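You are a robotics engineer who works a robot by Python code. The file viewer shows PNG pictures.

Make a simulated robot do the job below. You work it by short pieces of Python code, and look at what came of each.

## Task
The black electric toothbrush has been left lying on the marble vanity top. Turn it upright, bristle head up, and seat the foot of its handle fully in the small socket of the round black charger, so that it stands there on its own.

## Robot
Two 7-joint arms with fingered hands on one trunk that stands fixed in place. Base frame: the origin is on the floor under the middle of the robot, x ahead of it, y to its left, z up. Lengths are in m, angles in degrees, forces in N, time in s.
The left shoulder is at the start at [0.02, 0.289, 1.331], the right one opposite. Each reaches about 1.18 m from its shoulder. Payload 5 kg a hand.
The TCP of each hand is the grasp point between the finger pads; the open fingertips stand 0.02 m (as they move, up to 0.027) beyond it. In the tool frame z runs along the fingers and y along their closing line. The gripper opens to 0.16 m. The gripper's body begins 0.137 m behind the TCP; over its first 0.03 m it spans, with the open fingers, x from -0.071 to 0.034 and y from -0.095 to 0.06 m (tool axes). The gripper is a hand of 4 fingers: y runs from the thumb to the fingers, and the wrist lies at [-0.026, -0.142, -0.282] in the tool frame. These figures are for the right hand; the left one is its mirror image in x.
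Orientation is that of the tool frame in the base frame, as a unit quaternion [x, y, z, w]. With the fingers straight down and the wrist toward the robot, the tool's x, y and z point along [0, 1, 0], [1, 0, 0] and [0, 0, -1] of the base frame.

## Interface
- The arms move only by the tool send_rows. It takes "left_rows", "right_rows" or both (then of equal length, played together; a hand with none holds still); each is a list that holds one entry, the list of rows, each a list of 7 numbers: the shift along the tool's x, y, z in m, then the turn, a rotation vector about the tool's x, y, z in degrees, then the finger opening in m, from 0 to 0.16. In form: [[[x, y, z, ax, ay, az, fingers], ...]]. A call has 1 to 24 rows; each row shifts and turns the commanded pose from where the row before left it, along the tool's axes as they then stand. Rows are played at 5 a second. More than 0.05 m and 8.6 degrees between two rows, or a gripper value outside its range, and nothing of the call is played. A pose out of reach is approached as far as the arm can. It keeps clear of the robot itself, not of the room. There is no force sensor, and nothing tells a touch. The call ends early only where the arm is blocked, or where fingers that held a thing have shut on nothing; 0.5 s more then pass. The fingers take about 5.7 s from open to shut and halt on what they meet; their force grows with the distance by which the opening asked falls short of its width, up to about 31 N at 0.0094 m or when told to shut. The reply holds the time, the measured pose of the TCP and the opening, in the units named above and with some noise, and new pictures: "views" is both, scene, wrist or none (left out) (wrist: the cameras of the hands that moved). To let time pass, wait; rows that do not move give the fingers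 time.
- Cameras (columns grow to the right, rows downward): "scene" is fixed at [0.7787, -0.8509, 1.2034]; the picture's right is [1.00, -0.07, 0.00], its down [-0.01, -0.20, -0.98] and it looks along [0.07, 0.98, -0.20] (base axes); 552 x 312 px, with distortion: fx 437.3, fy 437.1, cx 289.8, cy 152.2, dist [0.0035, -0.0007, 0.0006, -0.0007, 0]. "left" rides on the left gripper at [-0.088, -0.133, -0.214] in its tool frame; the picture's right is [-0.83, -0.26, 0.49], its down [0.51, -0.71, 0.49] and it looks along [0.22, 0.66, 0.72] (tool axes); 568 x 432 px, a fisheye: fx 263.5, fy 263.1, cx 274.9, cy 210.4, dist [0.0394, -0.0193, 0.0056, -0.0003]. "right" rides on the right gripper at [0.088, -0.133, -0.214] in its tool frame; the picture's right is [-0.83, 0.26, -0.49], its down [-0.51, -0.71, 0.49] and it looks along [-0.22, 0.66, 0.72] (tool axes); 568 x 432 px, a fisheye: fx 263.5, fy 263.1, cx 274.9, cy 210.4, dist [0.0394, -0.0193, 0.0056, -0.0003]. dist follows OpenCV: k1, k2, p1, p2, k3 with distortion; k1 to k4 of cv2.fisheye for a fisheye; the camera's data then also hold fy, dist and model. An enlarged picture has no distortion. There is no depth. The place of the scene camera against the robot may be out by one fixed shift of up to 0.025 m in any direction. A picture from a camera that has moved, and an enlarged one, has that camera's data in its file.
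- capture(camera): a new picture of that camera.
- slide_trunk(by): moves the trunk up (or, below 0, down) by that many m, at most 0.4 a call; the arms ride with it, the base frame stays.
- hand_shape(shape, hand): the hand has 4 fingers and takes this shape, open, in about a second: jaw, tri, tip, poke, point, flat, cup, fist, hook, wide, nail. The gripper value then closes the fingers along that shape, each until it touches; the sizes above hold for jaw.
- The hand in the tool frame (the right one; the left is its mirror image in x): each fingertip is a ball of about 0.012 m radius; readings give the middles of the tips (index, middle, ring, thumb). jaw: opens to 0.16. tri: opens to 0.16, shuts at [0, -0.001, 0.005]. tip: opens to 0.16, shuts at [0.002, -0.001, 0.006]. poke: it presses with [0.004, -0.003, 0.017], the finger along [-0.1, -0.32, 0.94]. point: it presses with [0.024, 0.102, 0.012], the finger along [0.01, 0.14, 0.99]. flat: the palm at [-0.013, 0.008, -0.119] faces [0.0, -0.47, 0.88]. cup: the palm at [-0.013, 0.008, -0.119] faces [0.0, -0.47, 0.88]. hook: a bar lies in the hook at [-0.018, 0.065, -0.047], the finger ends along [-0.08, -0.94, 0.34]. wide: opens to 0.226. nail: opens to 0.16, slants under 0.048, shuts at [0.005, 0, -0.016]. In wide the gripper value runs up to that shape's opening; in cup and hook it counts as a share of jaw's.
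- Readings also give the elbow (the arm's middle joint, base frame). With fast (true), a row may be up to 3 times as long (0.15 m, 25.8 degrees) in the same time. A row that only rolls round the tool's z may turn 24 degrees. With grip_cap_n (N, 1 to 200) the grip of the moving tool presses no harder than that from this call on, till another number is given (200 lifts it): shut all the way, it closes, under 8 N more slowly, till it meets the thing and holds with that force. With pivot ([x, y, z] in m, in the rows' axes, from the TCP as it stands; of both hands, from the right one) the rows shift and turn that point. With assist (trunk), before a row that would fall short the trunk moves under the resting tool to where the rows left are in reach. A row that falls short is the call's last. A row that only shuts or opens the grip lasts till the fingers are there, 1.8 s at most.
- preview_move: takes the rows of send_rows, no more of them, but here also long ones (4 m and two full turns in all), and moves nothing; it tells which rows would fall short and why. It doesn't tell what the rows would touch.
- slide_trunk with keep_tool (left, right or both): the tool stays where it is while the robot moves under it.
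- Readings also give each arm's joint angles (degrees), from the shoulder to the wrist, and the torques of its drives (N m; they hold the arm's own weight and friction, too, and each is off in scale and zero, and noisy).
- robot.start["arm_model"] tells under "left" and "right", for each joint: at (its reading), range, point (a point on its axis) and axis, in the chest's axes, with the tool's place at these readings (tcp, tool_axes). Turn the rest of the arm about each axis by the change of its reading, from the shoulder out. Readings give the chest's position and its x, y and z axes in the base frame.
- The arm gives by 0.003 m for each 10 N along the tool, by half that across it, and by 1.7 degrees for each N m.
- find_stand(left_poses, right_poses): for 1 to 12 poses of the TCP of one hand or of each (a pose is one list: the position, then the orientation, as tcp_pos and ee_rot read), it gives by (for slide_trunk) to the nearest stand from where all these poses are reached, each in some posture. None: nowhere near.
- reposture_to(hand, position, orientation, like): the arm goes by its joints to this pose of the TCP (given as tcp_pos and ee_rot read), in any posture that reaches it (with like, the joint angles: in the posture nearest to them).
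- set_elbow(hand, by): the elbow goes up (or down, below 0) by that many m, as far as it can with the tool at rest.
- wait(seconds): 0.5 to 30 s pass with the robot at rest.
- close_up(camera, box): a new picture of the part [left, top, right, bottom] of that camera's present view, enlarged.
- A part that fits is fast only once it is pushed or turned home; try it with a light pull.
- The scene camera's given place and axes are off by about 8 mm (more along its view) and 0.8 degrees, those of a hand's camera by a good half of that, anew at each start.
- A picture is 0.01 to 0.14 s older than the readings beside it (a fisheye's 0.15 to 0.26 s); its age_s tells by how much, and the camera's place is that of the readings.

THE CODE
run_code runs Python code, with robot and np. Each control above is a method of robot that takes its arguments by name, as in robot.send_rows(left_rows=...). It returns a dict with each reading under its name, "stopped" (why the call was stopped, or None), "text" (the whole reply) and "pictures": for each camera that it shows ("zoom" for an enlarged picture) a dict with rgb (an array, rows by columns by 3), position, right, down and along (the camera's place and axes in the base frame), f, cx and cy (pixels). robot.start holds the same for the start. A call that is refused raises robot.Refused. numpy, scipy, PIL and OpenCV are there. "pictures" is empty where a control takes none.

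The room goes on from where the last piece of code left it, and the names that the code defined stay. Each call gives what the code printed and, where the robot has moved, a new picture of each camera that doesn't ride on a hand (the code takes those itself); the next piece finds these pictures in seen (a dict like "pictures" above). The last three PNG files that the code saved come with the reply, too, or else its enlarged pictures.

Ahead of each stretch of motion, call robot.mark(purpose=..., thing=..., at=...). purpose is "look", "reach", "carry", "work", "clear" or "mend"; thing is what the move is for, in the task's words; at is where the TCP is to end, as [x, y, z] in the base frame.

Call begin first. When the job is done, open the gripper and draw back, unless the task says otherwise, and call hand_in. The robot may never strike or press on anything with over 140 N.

Request:
begin()

```text
The code runs in /workdir/runs/start0.
t: 0.0
left_tcp_pos: [0.698, 0.1957, 1.0787]
left_ee_rot: [0.708, 0.707, 0.0, -0.001]
left_opening: 0.1594
left_shape: jaw
left_fingertips: [[-0.0113, 0.0912, 0.005], [0.0191, 0.0919, 0.0065], [0.0482, 0.0932, 0.0], [-0.0005, -0.0935, 0.0034]]
left_joint angles: [147.6, -7.3, 3.4, 113.2, 12.6, 3.2, -4.6]
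left_joint torques: [37.56, 3.47, -1.05, -16.17, 0.37, 4.1, -0.07]
left_elbow: [0.2882, 0.2305, 1.6886]
right_tcp_pos: [0.6356, -0.3596, 1.1814]
right_ee_rot: [0.707, 0.708, 0.0, -0.001]
right_opening: 0.1597
right_shape: jaw
right_fingertips: [[0.0104, 0.0912, 0.0044], [-0.0193, 0.0922, 0.0051], [-0.0485, 0.0936, 0.0001], [0.0004, -0.0937, 0.0034]]
right_joint angles: [164.0, 10.8, -6.3, 119.7, -12.1, -6.4, -0.4]
right_joint torques: [32.81, -8.38, 2.46, -20.32, 0.26, 4.02, 0.36]
right_elbow: [0.1735, -0.375, 1.7421]
trunk travel left (down, up): [-0.333, 0.357]
chest position: [0.0097, -0.0024, 1.3308]
chest axes: [[1.0, 0.0, -0.0069], [0.0, 1.0, 0.0012], [0.0069, -0.0012, 1.0]]
at 0 s; pictures: scene
```

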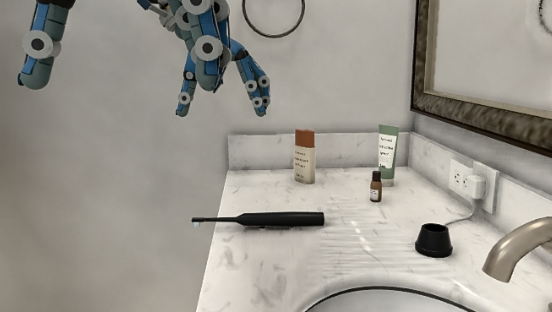

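```python
from PIL import Image
import cv2, json
print(robot.start.keys())
print(robot.start['arm_model'])
def save(p,name,scale=1):
    im=Image.fromarray(p['rgb'])
    if scale!=1: im=im.resize((int(im.width*scale),int(im.height*scale)),Image.LANCZOS)
    im.save(name)
P={}
for c in ['scene','left','right']:
    r=robot.capture(camera=c)
    P[c]=r['pictures'][c]
    print(c,{k:v for k,v in P[c].items() if k!='rgb'})
    save(P[c],c+'0.png',2)
```

```text
dict_keys(['stopped', 'text', 't', 'left_tcp_pos', 'left_ee_rot', 'left_opening', 'left_shape', 'left_fingertips', 'left_joint angles', 'left_joint torques', 'left_elbow', 'right_tcp_pos', 'right_ee_rot', 'right_opening', 'right_shape', 'right_fingertips', 'right_joint angles', 'right_joint torques', 'right_elbow', 'trunk travel left (down, up)', 'chest position', 'chest axes', 'pictures', 'arm_model'])
{'left': {'at': [147.61, -7.29, 3.45, 113.24, 12.61, 3.2, -4.56], 'range': [[-66.0, 170.0], [-23.0, 147.0], [-147.0, 147.0], [2.0, 144.0], [-164.0, 164.0], [-115.0, 115.0], [-172.0, 172.0]], 'point': [[0.0108, 0.2099, 0.0008], [0.0108, 0.2907, 0.0007], [0.0813, 0.2738, 0.1135], [0.275, 0.2323, 0.3584], [0.3782, 0.2267, 0.269], [0.5373, 0.2251, 0.0378], [0.5709, 0.225, -0.0057]], 'axis': [[0.0, -1.0, 0.0012], [-0.8481, 0.0006, 0.5298], [-0.5255, 0.1259, -0.8414], [0.1181, 0.9902, 0.0744], [-0.5668, 0.0057, 0.8238], [0.0627, -0.9968, 0.05], [-0.6118, 0.0012, 0.791]], 'slides': [False, False, False, False, False, False, False], 'tcp': [0.6832, 0.1983, -0.2423], 'tool_axes': [[0.0002, 1.0, -0.0014], [0.9999, -0.0002, 0.0125], [0.0125, -0.0014, -0.9999]]}, 'right': {'at': [164.0, 10.77, -6.27, 119.66, -12.06, -6.41, -0.38], 'range': [[-66.0, 170.0], [-23.0, 147.0], [-147.0, 147.0], [2.0, 144.0], [-164.0, 164.0], [-115.0, 115.0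], [-172.0, 172.0]], 'point': [[0.0108, -0.2066, 0.0013], [0.0108, -0.2875, 0.0014], [0.0463, -0.3124, 0.1283], [0.162, -0.3742, 0.4147], [0.2782, -0.3819, 0.3434], [0.4737, -0.3823, 0.142], [0.5074, -0.3824, 0.0985]], 'axis': [[0.0, -1.0, 0.0012], [0.9631, -0.0003, -0.269], [0.2643, -0.1856, 0.9464], [0.1551, 0.9767, 0.1483], [0.6964, -0.0016, -0.7177], [-0.0053, -1.0, -0.0028], [0.6119, -0.001, -0.7909]], 'slides': [False, False, False, False, False, False, False], 'tcp': [0.6197, -0.3563, -0.1382], 'tool_axes': [[0.0001, 1.0, -0.0012], [0.9999, 0.0, 0.0127], [0.0127, -0.0012, -0.9999]]}}
scene {'position': array([ 0.7787, -0.8509,  1.2034]), 'right': array([ 0.9973, -0.0731,  0.    ]), 'down': array([-0.0147, -0.2008, -0.9795]), 'along': array([ 0.0716,  0.9769, -0.2013]), 'f': 437.3, 'cx': 289.8, 'cy': 152.2, 'fy': 437.1, 'dist': array([ 0.0035, -0.0007,  0.0006, -0.0007,  0.    ]), 'model': 'radial', 'age_s': 0.06}
left {'position': array([0.5658, 0.1076, 1.2905]), 'right': array([-0.2601, -0.8323, -0.4894]), 'down': array([-0.7111,  0.5081, -0.486 ]), 'along': array([ 0.6533,  0.2216, -0.724 ]), 'f': 263.5, 'cx': 274.9, 'cy': 210.4, 'fy': 263.1, 'dist': array([ 0.0394, -0.0193,  0.0056, -0.0003]), 'model': 'fisheye', 'age_s': 0.224}
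right {'position': array([ 0.5032, -0.2715,  1.3949]), 'right': array([ 0.2581, -0.8355,  0.4851]), 'down': array([-0.7109, -0.5044, -0.4903]), 'along': array([ 0.6543, -0.2183, -0.7241]), 'f': 263.5, 'cx': 274.9, 'cy': 210.4, 'fy': 263.1, 'dist': array([ 0.0394, -0.0193,  0.0056, -0.0003]), 'model': 'fisheye', 'age_s': 0.231}
at 3 s; pictures: scene0.png, left0.png, right0.png
```

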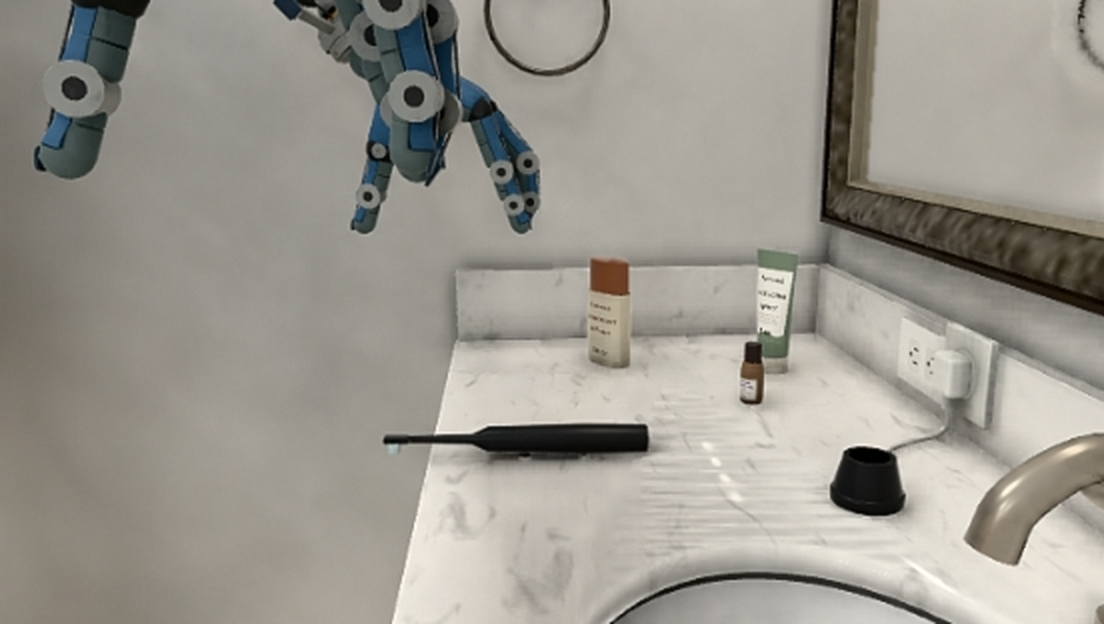

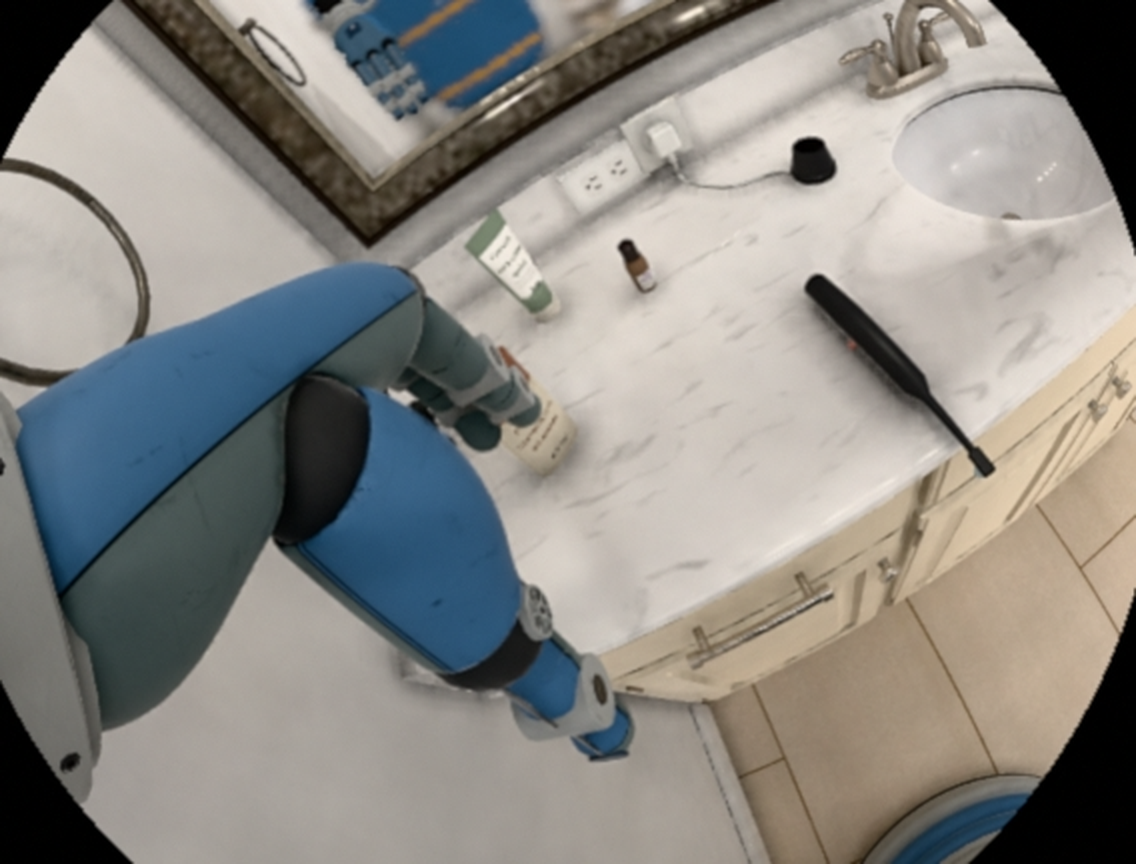

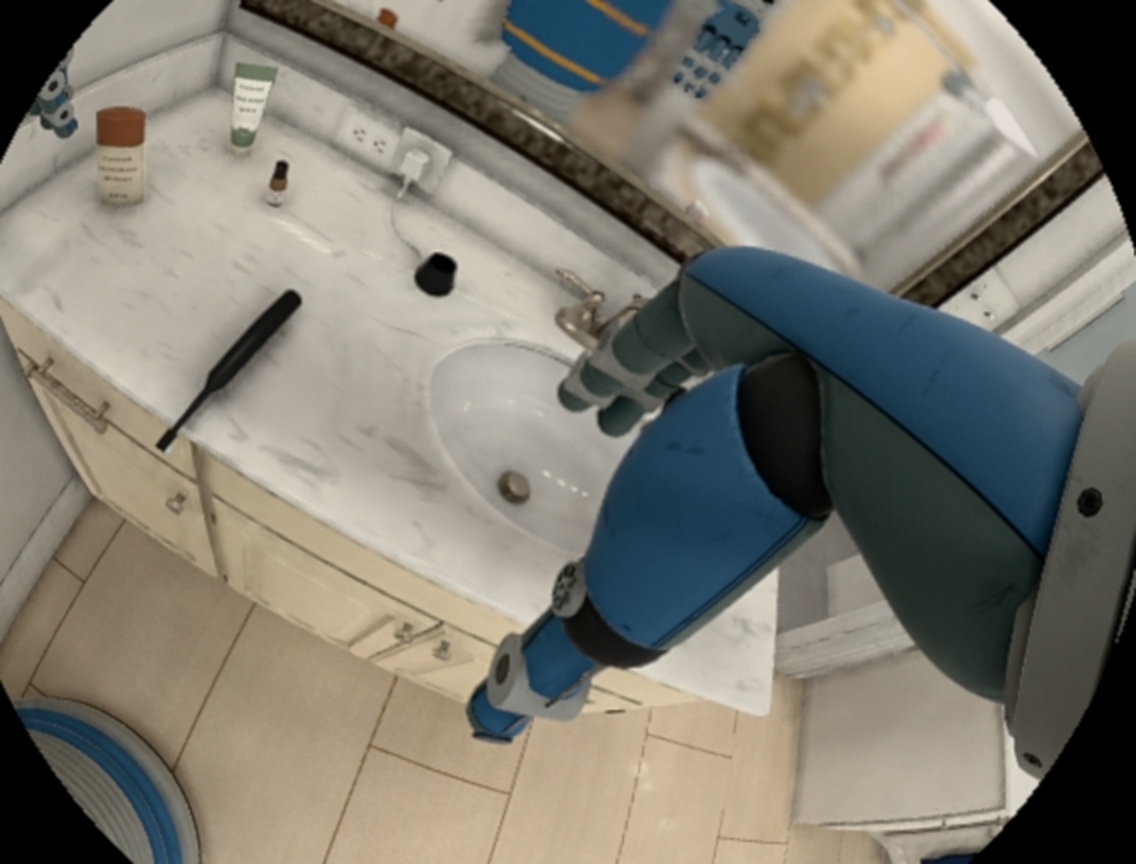

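```python
Z={}
def zoom(cam,box,name):
    r=robot.close_up(camera=cam,box=box)
    p=r['pictures']['zoom']; Z[name]=p
    print(name,p['rgb'].shape,{k:v for k,v in p.items() if k!='rgb'})
    save(p,name+'.png')
    return p
zoom('scene',[180,180,340,260],'s_brush')
zoom('scene',[400,210,470,270],'s_ch')
zoom('left',[385,120,515,250],'l_brush')
```

```text
s_brush (315, 552, 3) {'position': array([ 0.7787, -0.8509,  1.2034]), 'right': array([ 0.9973, -0.0731,  0.    ]), 'down': array([-0.0147, -0.2008, -0.9795]), 'along': array([ 0.0716,  0.9769, -0.2013]), 'f': 1509.9, 'cx': 378.7, 'cy': -76.9, 'age_s': 0.071}
s_ch (315, 552, 3) {'position': array([ 0.7787, -0.8509,  1.2034]), 'right': array([ 0.9973, -0.0731,  0.    ]), 'down': array([-0.0147, -0.2008, -0.9795]), 'along': array([ 0.0716,  0.9769, -0.2013]), 'f': 2293.7, 'cx': -485.8, 'cy': -303.1, 'age_s': 0.118}
l_brush (568, 568, 3) {'position': array([0.5658, 0.1076, 1.2905]), 'right': array([-0.2601, -0.8323, -0.4894]), 'down': array([-0.711 ,  0.5081, -0.486 ]), 'along': array([ 0.6533,  0.2216, -0.724 ]), 'f': 653.4, 'cx': -289.2, 'cy': 377.8, 'age_s': 0.209}
at 5 s; pictures: s_brush.png, s_ch.png, l_brush.png
```

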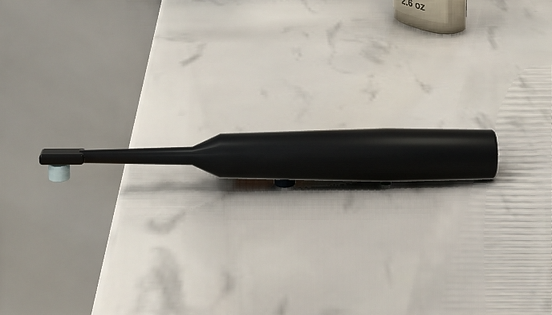

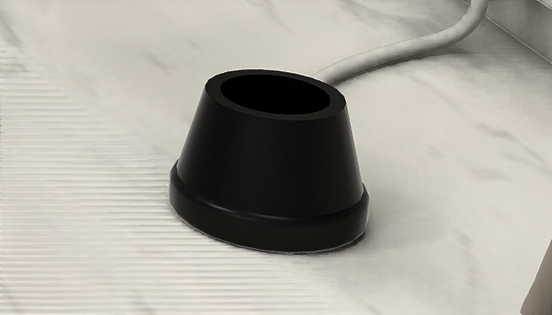

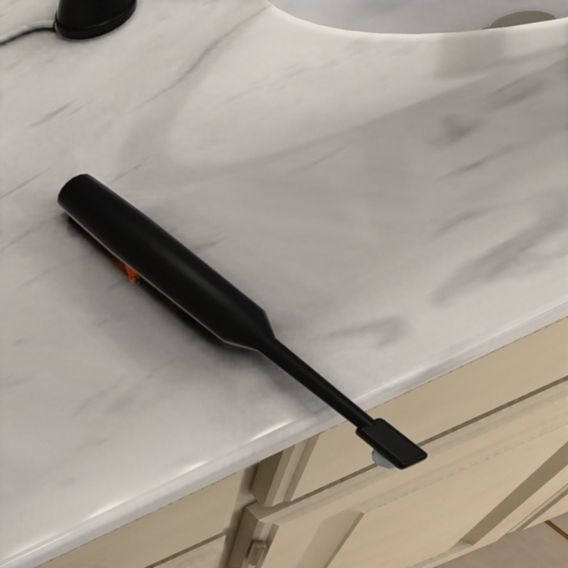

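```python
zoom('left',[385,60,430,100],'l_ch')
zoom('right',[70,135,165,235],'r_brush')
zoom('right',[195,115,240,160],'r_ch')
```

```text
l_ch (568, 568, 3) {'position': array([0.5658, 0.1076, 1.2905]), 'right': array([-0.2601, -0.8323, -0.4894]), 'down': array([-0.7111,  0.5081, -0.486 ]), 'along': array([ 0.6533,  0.2216, -0.724 ]), 'f': 2038.8, 'cx': -953.7, 'cy': 1501.3, 'age_s': 0.212}
r_brush (568, 568, 3) {'position': array([ 0.5032, -0.2715,  1.3949]), 'right': array([ 0.2581, -0.8355,  0.4851]), 'down': array([-0.7109, -0.5043, -0.4903]), 'along': array([ 0.6543, -0.2183, -0.7241]), 'f': 1031.8, 'cx': 1023.2, 'cy': 412.8, 'age_s': 0.219}
r_ch (568, 568, 3) {'position': array([ 0.5032, -0.2715,  1.3949]), 'right': array([ 0.2581, -0.8355,  0.4851]), 'down': array([-0.7109, -0.5043, -0.4903]), 'along': array([ 0.6543, -0.2183, -0.7241]), 'f': 2118.9, 'cx': 770.7, 'cy': 902.0, 'age_s': 0.213}
at 8 s; pictures: l_ch.png, r_brush.png, r_ch.png
```

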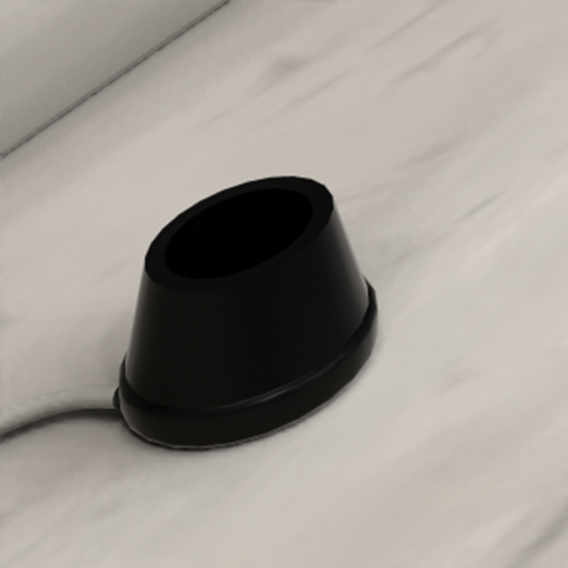

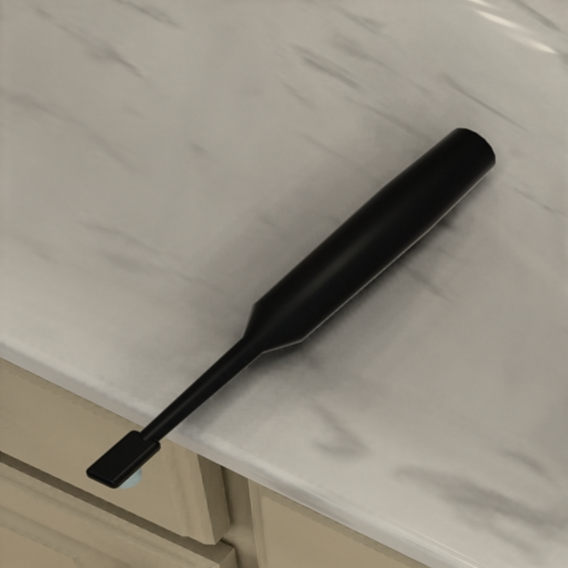

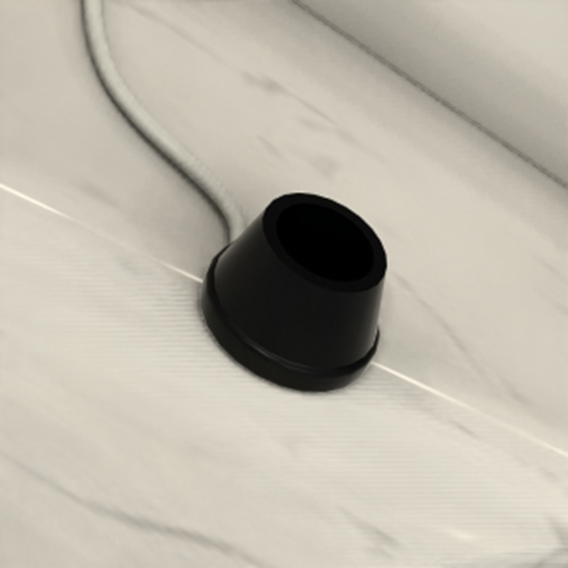

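```python
from scipy.spatial.transform import Rotation as Rot
from scipy.optimize import least_squares
np.set_printoptions(precision=4,suppress=True,linewidth=150)
def ray(p,u,v):
    fy=p.get('fy',p['f'])
    x=(u-p['cx'])/p['f']; y=(v-p['cy'])/fy
    m=p.get('model')
    K=np.array([[p['f'],0,p['cx']],[0,fy,p['cy']],[0,0,1.]])
    if m=='fisheye':
        x,y=cv2.fisheye.undistortPoints(np.array([[[u,v]]],float),K,np.array(p['dist'],float))[0,0]
    elif m=='radial':
        x,y=cv2.undistortPoints(np.array([[[u,v]]],float),K,np.array(p['dist'],float))[0,0]
    d=p['right']*x+p['down']*y+p['along']
    return np.array(p['position']),d/np.linalg.norm(d)
def proj(p,X):
    X=np.atleast_2d(X)-p['position']
    C=np.stack([X@p['right'],X@p['down'],X@p['along']],1)
    fy=p.get('fy',p['f']); m=p.get('model')
    K=np.array([[p['f'],0,p['cx']],[0,fy,p['cy']],[0,0,1.]])
    if m=='fisheye':
        r=np.hypot(C[:,0],C[:,1]); th=np.arctan2(r,C[:,2]); k=p['dist']
        td=th*(1+k[0]*th**2+k[1]*th**4+k[2]*th**6+k[3]*th**8)
        s=td/np.maximum(r,1e-9)
        return np.stack([C[:,0]*s*p['f']+p['cx'],C[:,1]*s*fy+p['cy']],1)
    if m=='radial':
        return cv2.projectPoints(C,np.zeros(3),np.zeros(3),K,np.array(p['dist'],float))[0][:,0]
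    return np.stack([C[:,0]/C[:,2]*p['f']+p['cx'],C[:,1]/C[:,2]*fy+p['cy']],1)
def tri(obs):
    A=np.zeros((3,3));b=np.zeros(3);R=[]
    for p,u,v in obs:
        o,d=ray(p,u,v);M=np.eye(3)-np.outer(d,d);A+=M;b+=M@o;R.append((o,M))
    X=np.linalg.solve(A,b)
    return X,[round(float(np.linalg.norm(M@(X-o))),4) for o,M in R]
ch=[(Z['l_ch'],239,233),(Z['r_ch'],325,242),(Z['s_ch'],275,94)]
print('socket',tri(ch),tri(ch[:2]))
head=[(Z['l_brush'],414,460),(Z['r_brush'],100,477),(Z['s_brush'],41,153)]
print('head',tri(head),tri(head[:2]))
neck=[(Z['l_brush'],266,344),(Z['r_brush'],252,345),(Z['s_brush'],193,156)]
print('neck',tri(neck),tri(neck[:2]))
foot=[(Z['l_brush'],75,192),(Z['r_brush'],476,146),(Z['s_brush'],495,154)]
print('foot',tri(foot),tri(foot[:2]))
sh=[(Z['l_brush'],244,325),(Z['r_brush'],279,322),(Z['s_brush'],220,156)]
print('sh',tri(sh),tri(sh[:2]))
```

```text
socket (array([ 1.0613, -0.1933,  0.9321]), [0.0108, 0.004, 0.0067]) (array([ 1.0603, -0.1937,  0.9287]), [0.0074, 0.0074])
head (array([ 0.6522, -0.0688,  0.9166]), [0.0056, 0.0043, 0.0025]) (array([ 0.6523, -0.0694,  0.9124]), [0.0046, 0.0046])
neck (array([ 0.7323, -0.0686,  0.9121]), [0.0067, 0.0039, 0.0037]) (array([ 0.7322, -0.0693,  0.9082]), [0.005, 0.005])
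foot (array([ 0.8967, -0.0687,  0.9072]), [0.0106, 0.0054, 0.0055]) (array([ 0.8967, -0.0692,  0.903 ]), [0.0079, 0.0079])
sh (array([ 0.7474, -0.0691,  0.912 ]), [0.007, 0.0045, 0.0032]) (array([ 0.7477, -0.0697,  0.9081]), [0.0055, 0.0055])
at 8 s; pictures: none, as the robot has not moved
```

```python
def zoom(cam,box,name,gamma=None,scale=1,quiet=True):
    r=robot.close_up(camera=cam,box=box)
    p=r['pictures']['zoom']; Z[name]=p; p['cam']=cam; p['rd']={k:v for k,v in r.items() if k not in('pictures','text')}
    if not quiet: print(name,p['rgb'].shape,p['f'],p['cx'],p['cy'])
    im=p['rgb']
    if gamma: im=(255*(im/255.)**gamma).astype(np.uint8)
    if scale: save({'rgb':im},name+'.png',scale)
    return p
for k in Z: Z[k]['cam']={'s':'scene','l':'left','r':'right'}[k[0]]
zoom('scene',[234,195,330,245],'s_handle',0.5,2,False)
zoom('left',[398,132,470,204],'l_handle',0.5,2,False)
zoom('scene',[170,65,280,125],'s_tips',0.8,2,False)
print(Z['s_tips']['rd'])
```

```text
s_handle (315, 552, 3) 2516.0 320.6 -233.0
l_handle (568, 568, 3) 1337.8 -669.4 550.2
s_tips (315, 552, 3) 2196.9 601.1 444.6
{'stopped': None, '5.02 times; it has an f, cx and cy of its own': ''}
at 10 s; pictures: s_handle.png, l_handle.png, s_tips.png
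```

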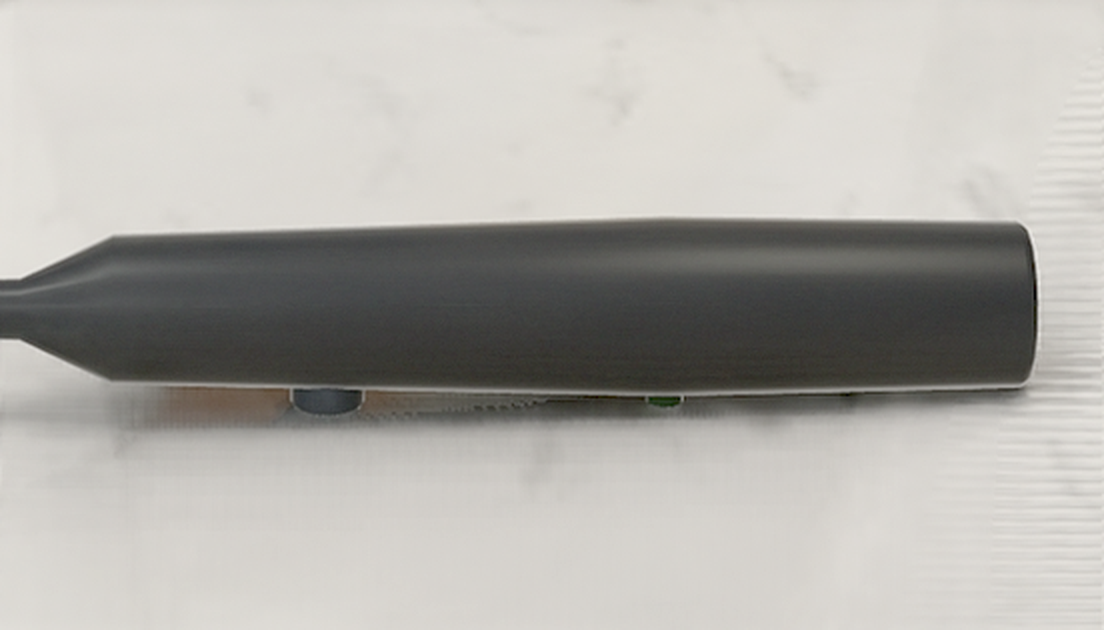

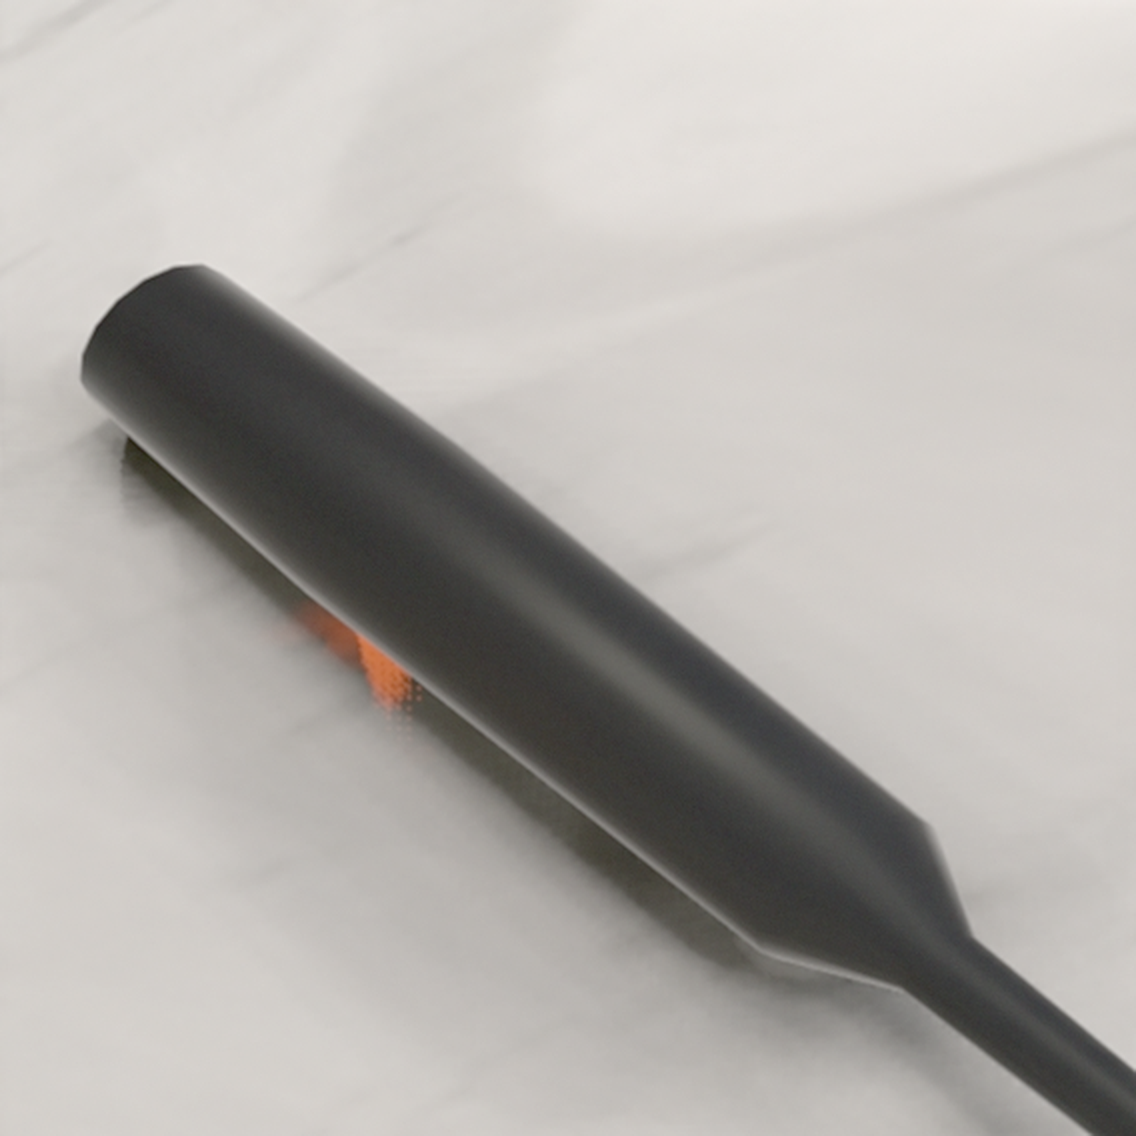

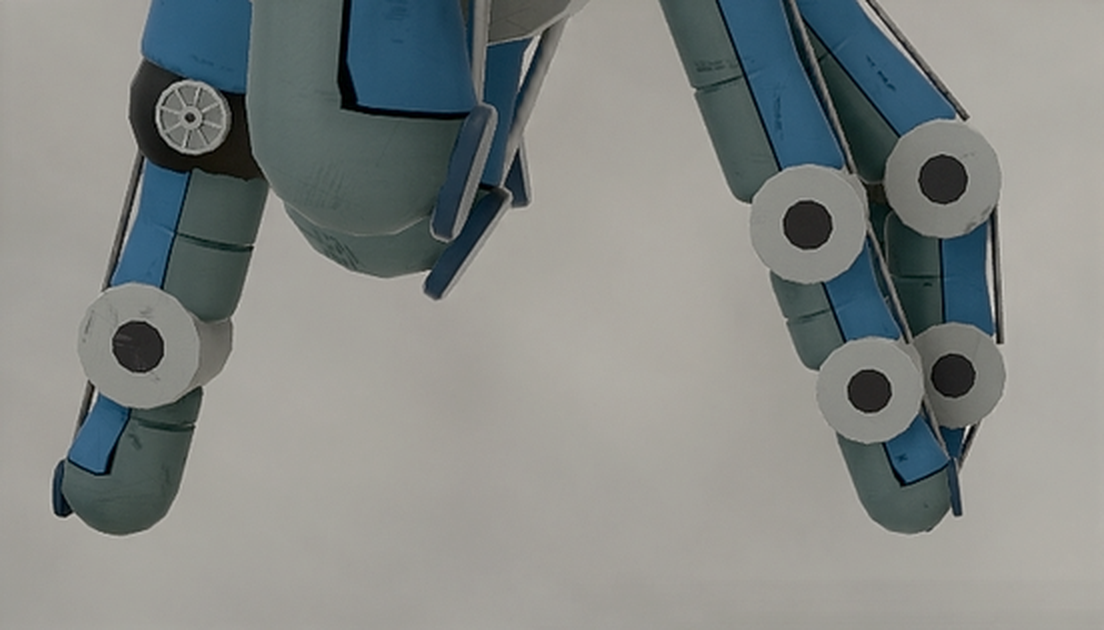

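```python
zoom('scene',[425,152,517,204],'s_out',None,2,False)
zoom('left',[275,45,350,110],'l_out',None,2,False)
zoom('right',[165,45,228,102],'r_out',None,2,False)
```

```text
s_out (315, 552, 3) 2622.2 -810.8 2.7
l_out (568, 568, 3) 1680.7 2.6 1238.0
r_out (568, 568, 3) 1745.0 891.5 1333.0
at 13 s; pictures: s_out.png, l_out.png, r_out.png
```

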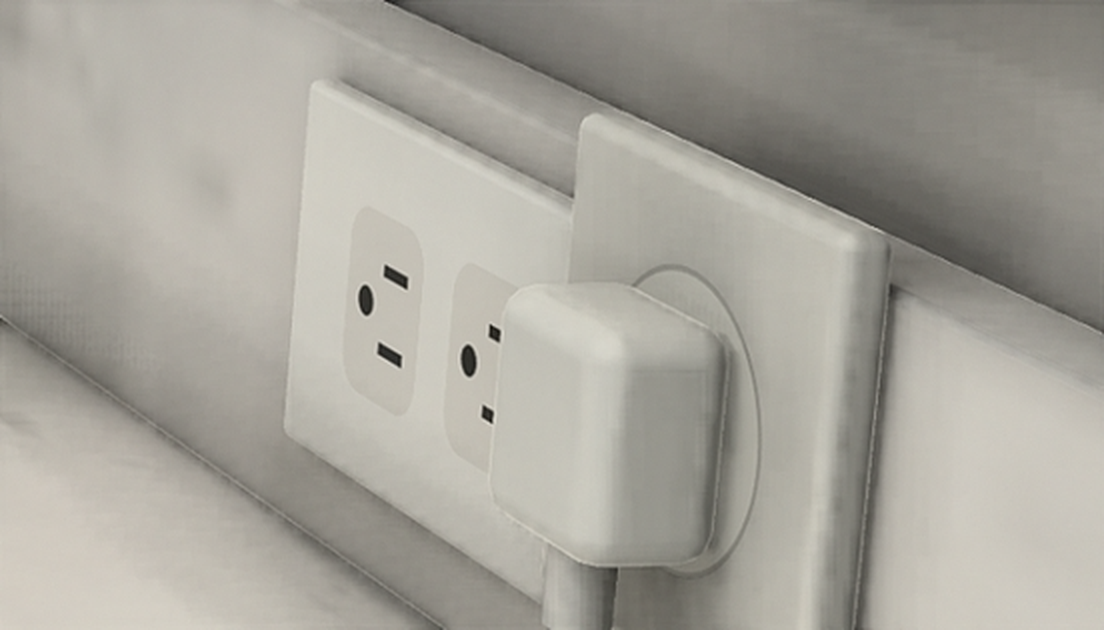

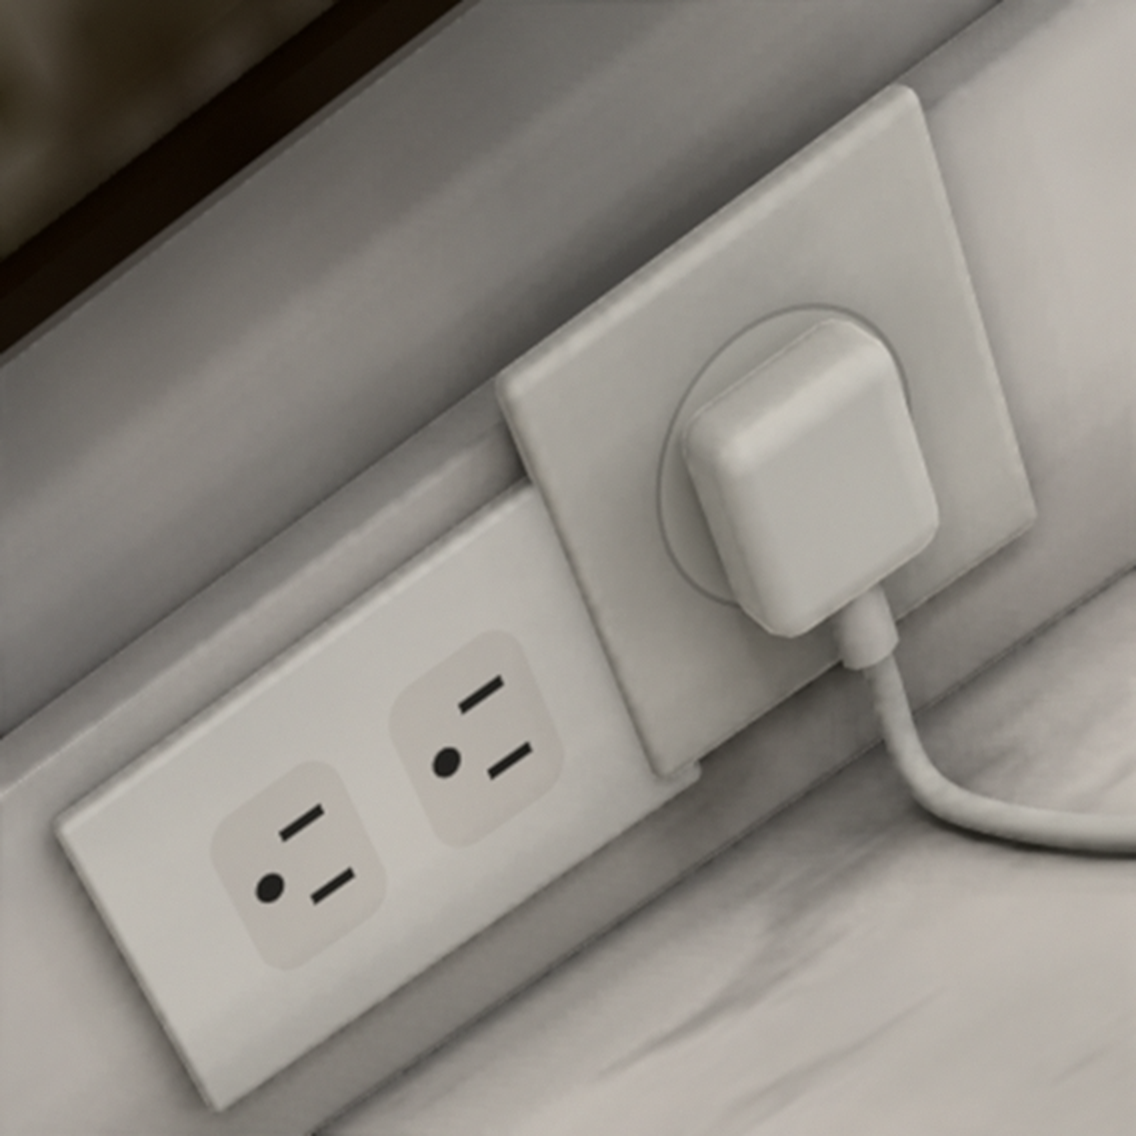

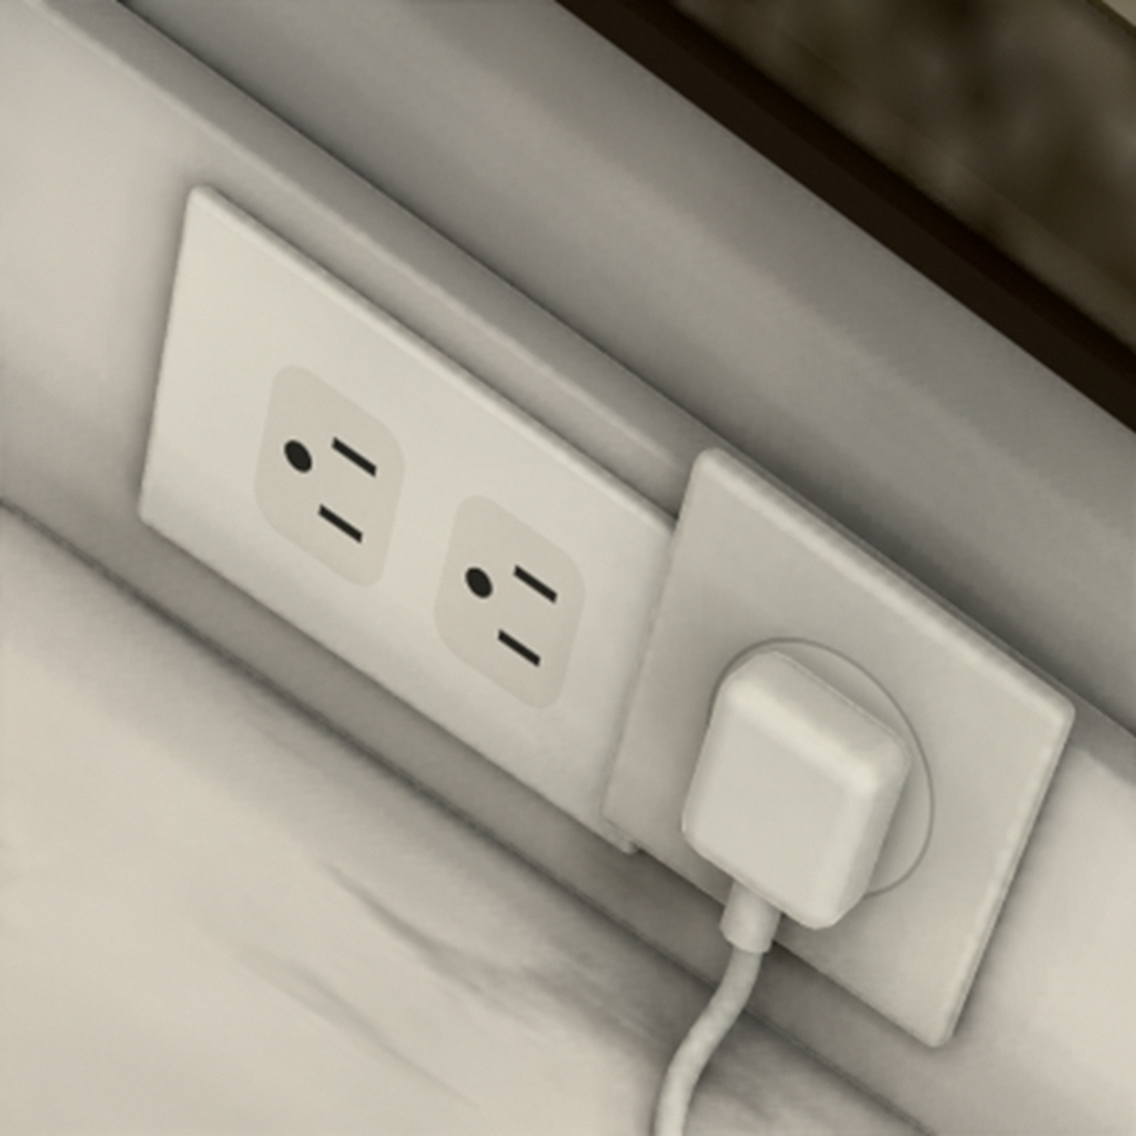

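```python
zoom('scene',[280,120,420,206],'s_bot',None,2,False)
zoom('left',[228,95,335,170],'l_bot',None,2,False)
zoom('right',[42,25,152,110],'r_bot',None,2,False)
```

```text
s_bot (315, 552, 3) 1598.2 55.8 117.8
l_bot (568, 568, 3) 1299.7 248.1 691.9
r_bot (568, 568, 3) 563.7 863.5 749.0
at 16 s; pictures: s_bot.png, l_bot.png, r_bot.png
```

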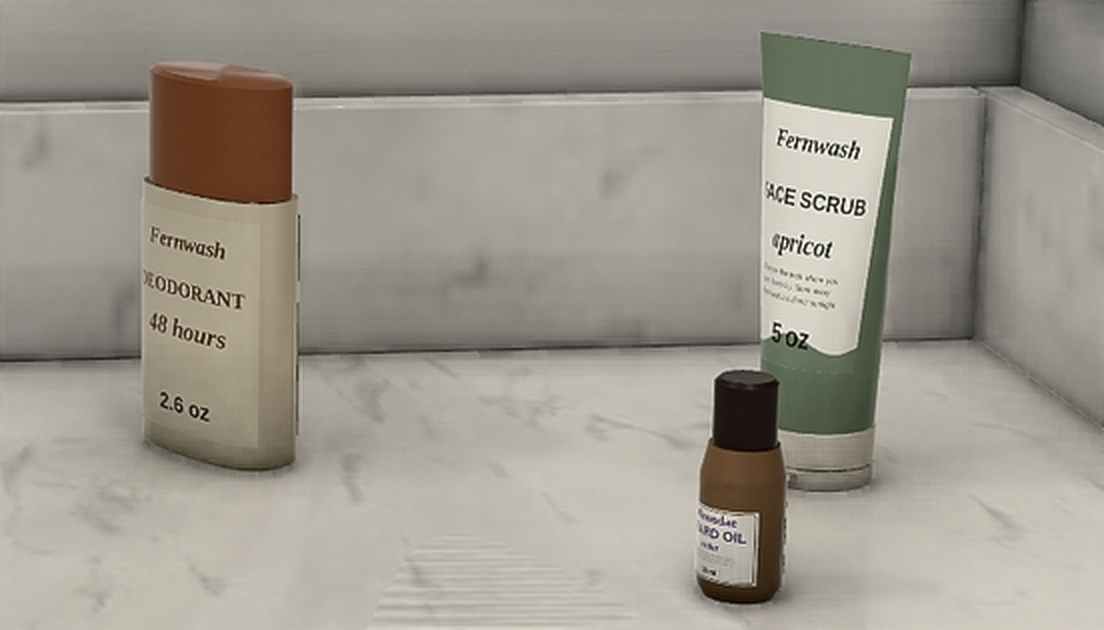

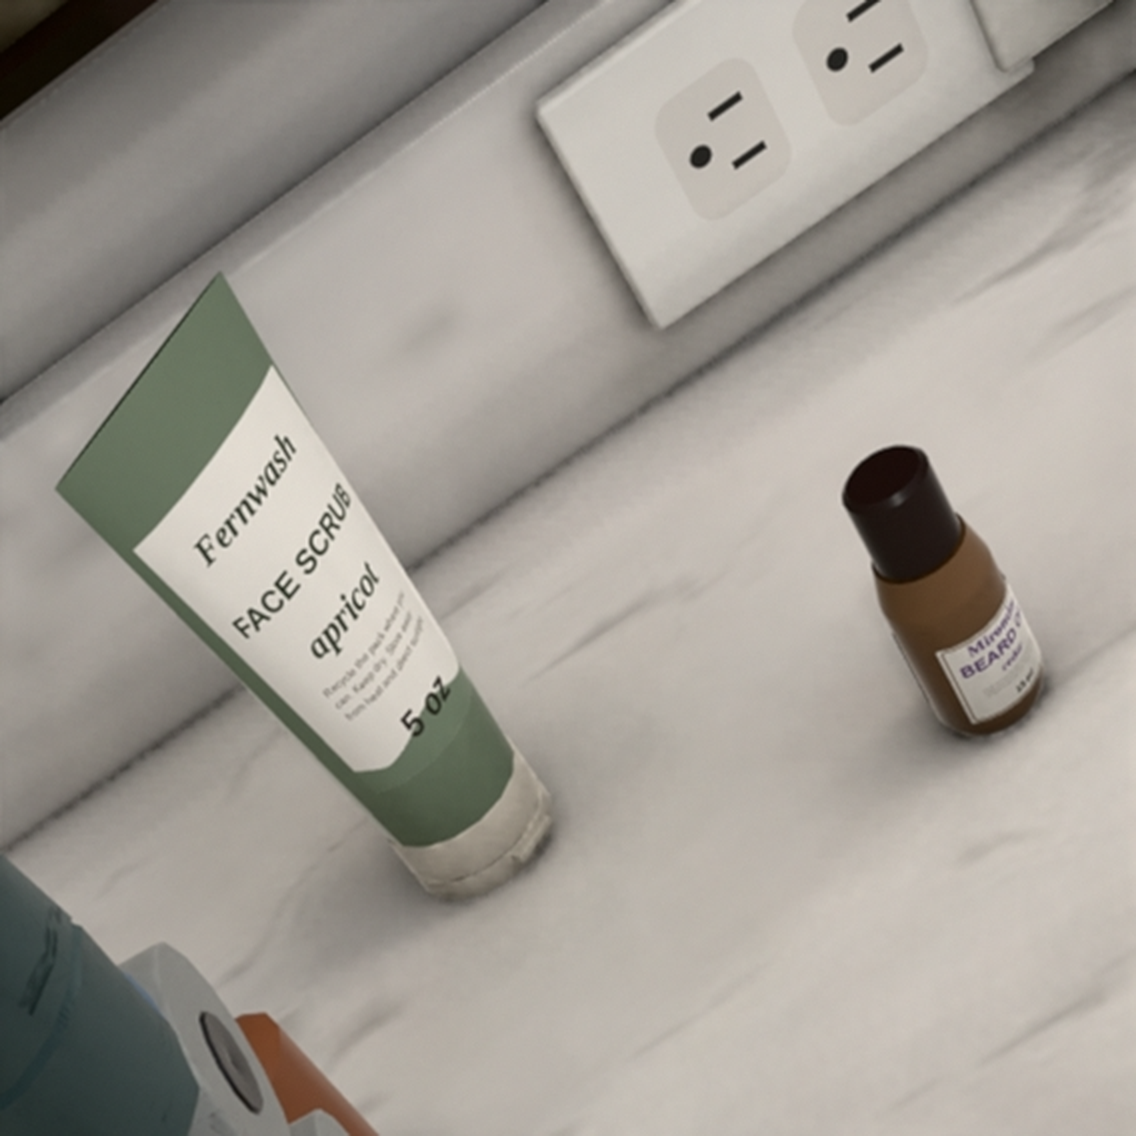

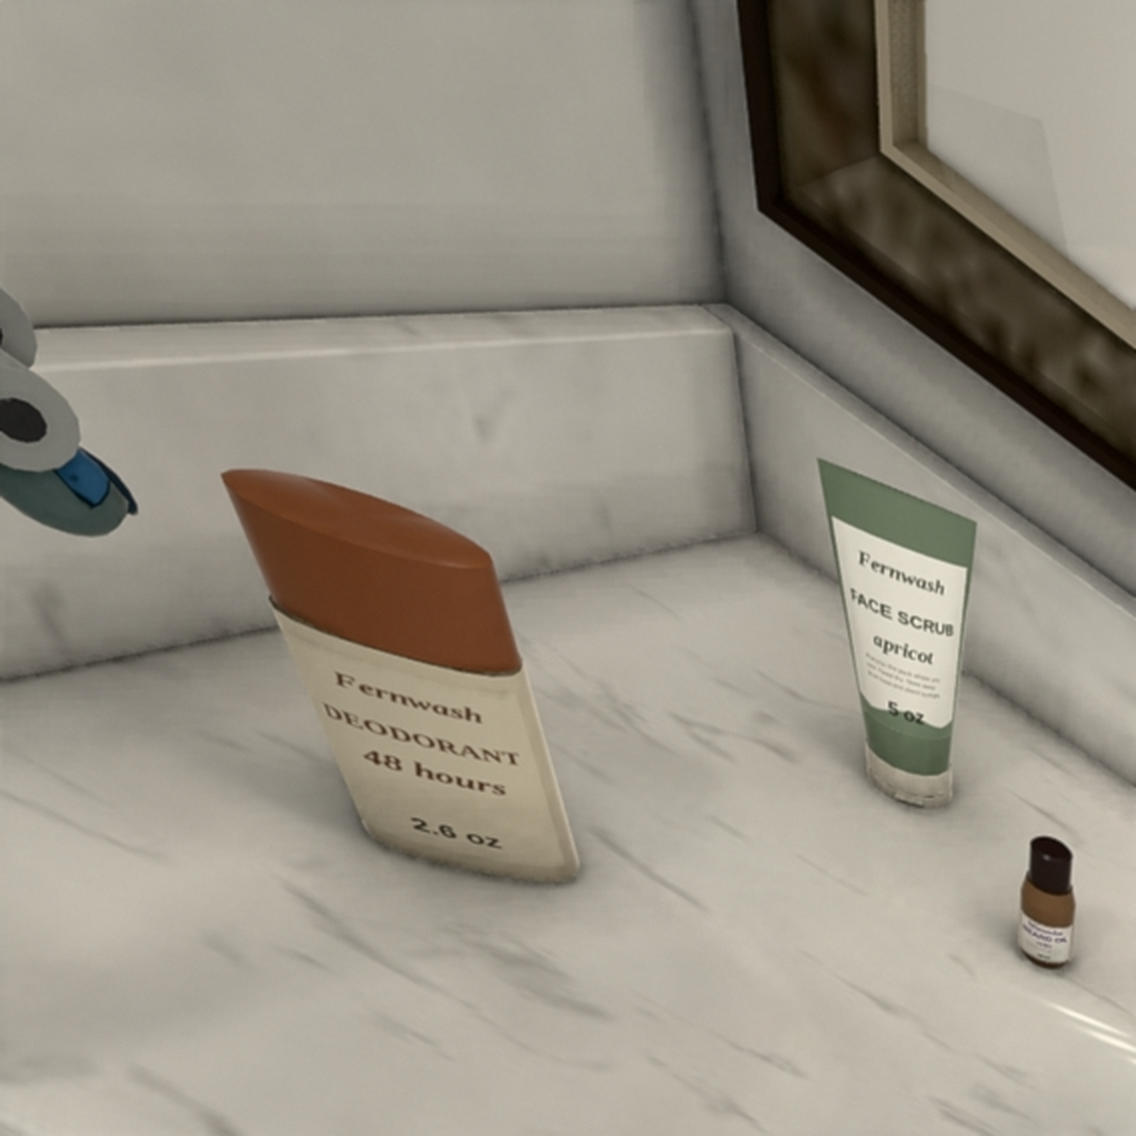

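```python
zoom('scene',[0,40,92,92],'s_rth',0.8,None)
zoom('left',[220,175,280,235],'l_f',0.7,None)
zoom('left',[272,335,332,395],'l_t',0.7,None)
zoom('right',[270,170,330,230],'r_f',0.7,None)
zoom('right',[220,325,280,385],'r_t',0.7,None)
zoom('scene',[165,195,257,247],'s_head',0.7,None)
zoom('left',[470,210,512,252],'l_head',0.7,None)
zoom('right',[62,197,104,239],'r_head',0.7,None)
from PIL import ImageDraw
def pose(rd,h): return np.array(rd[h+'_tcp_pos']),Rot.from_quat(rd[h+'_ee_rot'])
def tips(rd,h):
    p,R=pose(rd,h); return p+R.apply(np.array(rd[h+'_fingertips']))
def sph(p,C,r,n=60):
    d=C-p['position'];L=np.linalg.norm(d);d/=L
    a=np.cross(d,[0,0,1.]);a/=np.linalg.norm(a);b=np.cross(d,a)
    t=np.linspace(0,2*np.pi,n)
    rr=r*L/np.sqrt(L*L-r*r)
    return C+rr*(np.outer(np.cos(t),a)+np.outer(np.sin(t),b))
def draw(p,curves,gamma=0.7,scale=1,cols=['red','yellow','lime','cyan','magenta','orange']):
    im=Image.fromarray((255*(p['rgb']/255.)**gamma).astype(np.uint8))
    im=im.resize((int(im.width*scale),int(im.height*scale)),Image.LANCZOS)
    D=ImageDraw.Draw(im)
    for i,c in enumerate(curves):
        uv=(proj(p,c)+0.5)*scale-0.5
        for u,v in uv:
            if abs(u)<5000 and abs(v)<5000: D.ellipse([u-.7,v-.7,u+.7,v+.7],fill=cols[i%len(cols)])
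    return im
def mosaic(ims,nc,name):
    w=max(i.width for i in ims)
    rows=[ims[i:i+nc] for i in range(0,len(ims),nc)]
    M=Image.new('RGB',(w*nc,sum(max(i.height for i in r) for r in rows)));y=0
    for r in rows:
        for j,i in enumerate(r): M.paste(i,(j*w,y))
        y+=max(i.height for i in r)
    M.save(name)
S=robot.start
mosaic([draw(Z[n],[sph(Z[n],c,0.012) for c in tips(S,h)]) for n,h in [('l_f','left'),('l_t','left'),('r_f','right'),('r_t','right')]],2,'m1.png')
mosaic([draw(Z[n],[sph(Z[n],c,0.012) for h in ['left','right'] for c in tips(S,h)],scale=2) for n in ['s_rth','s_tips']],1,'m2.png')
mosaic([draw(Z[n],[],0.5) for n in ['l_head','r_head','s_head']],2,'m3.png')
```

```text
at 16 s; pictures: m1.png, m2.png, m3.png
```

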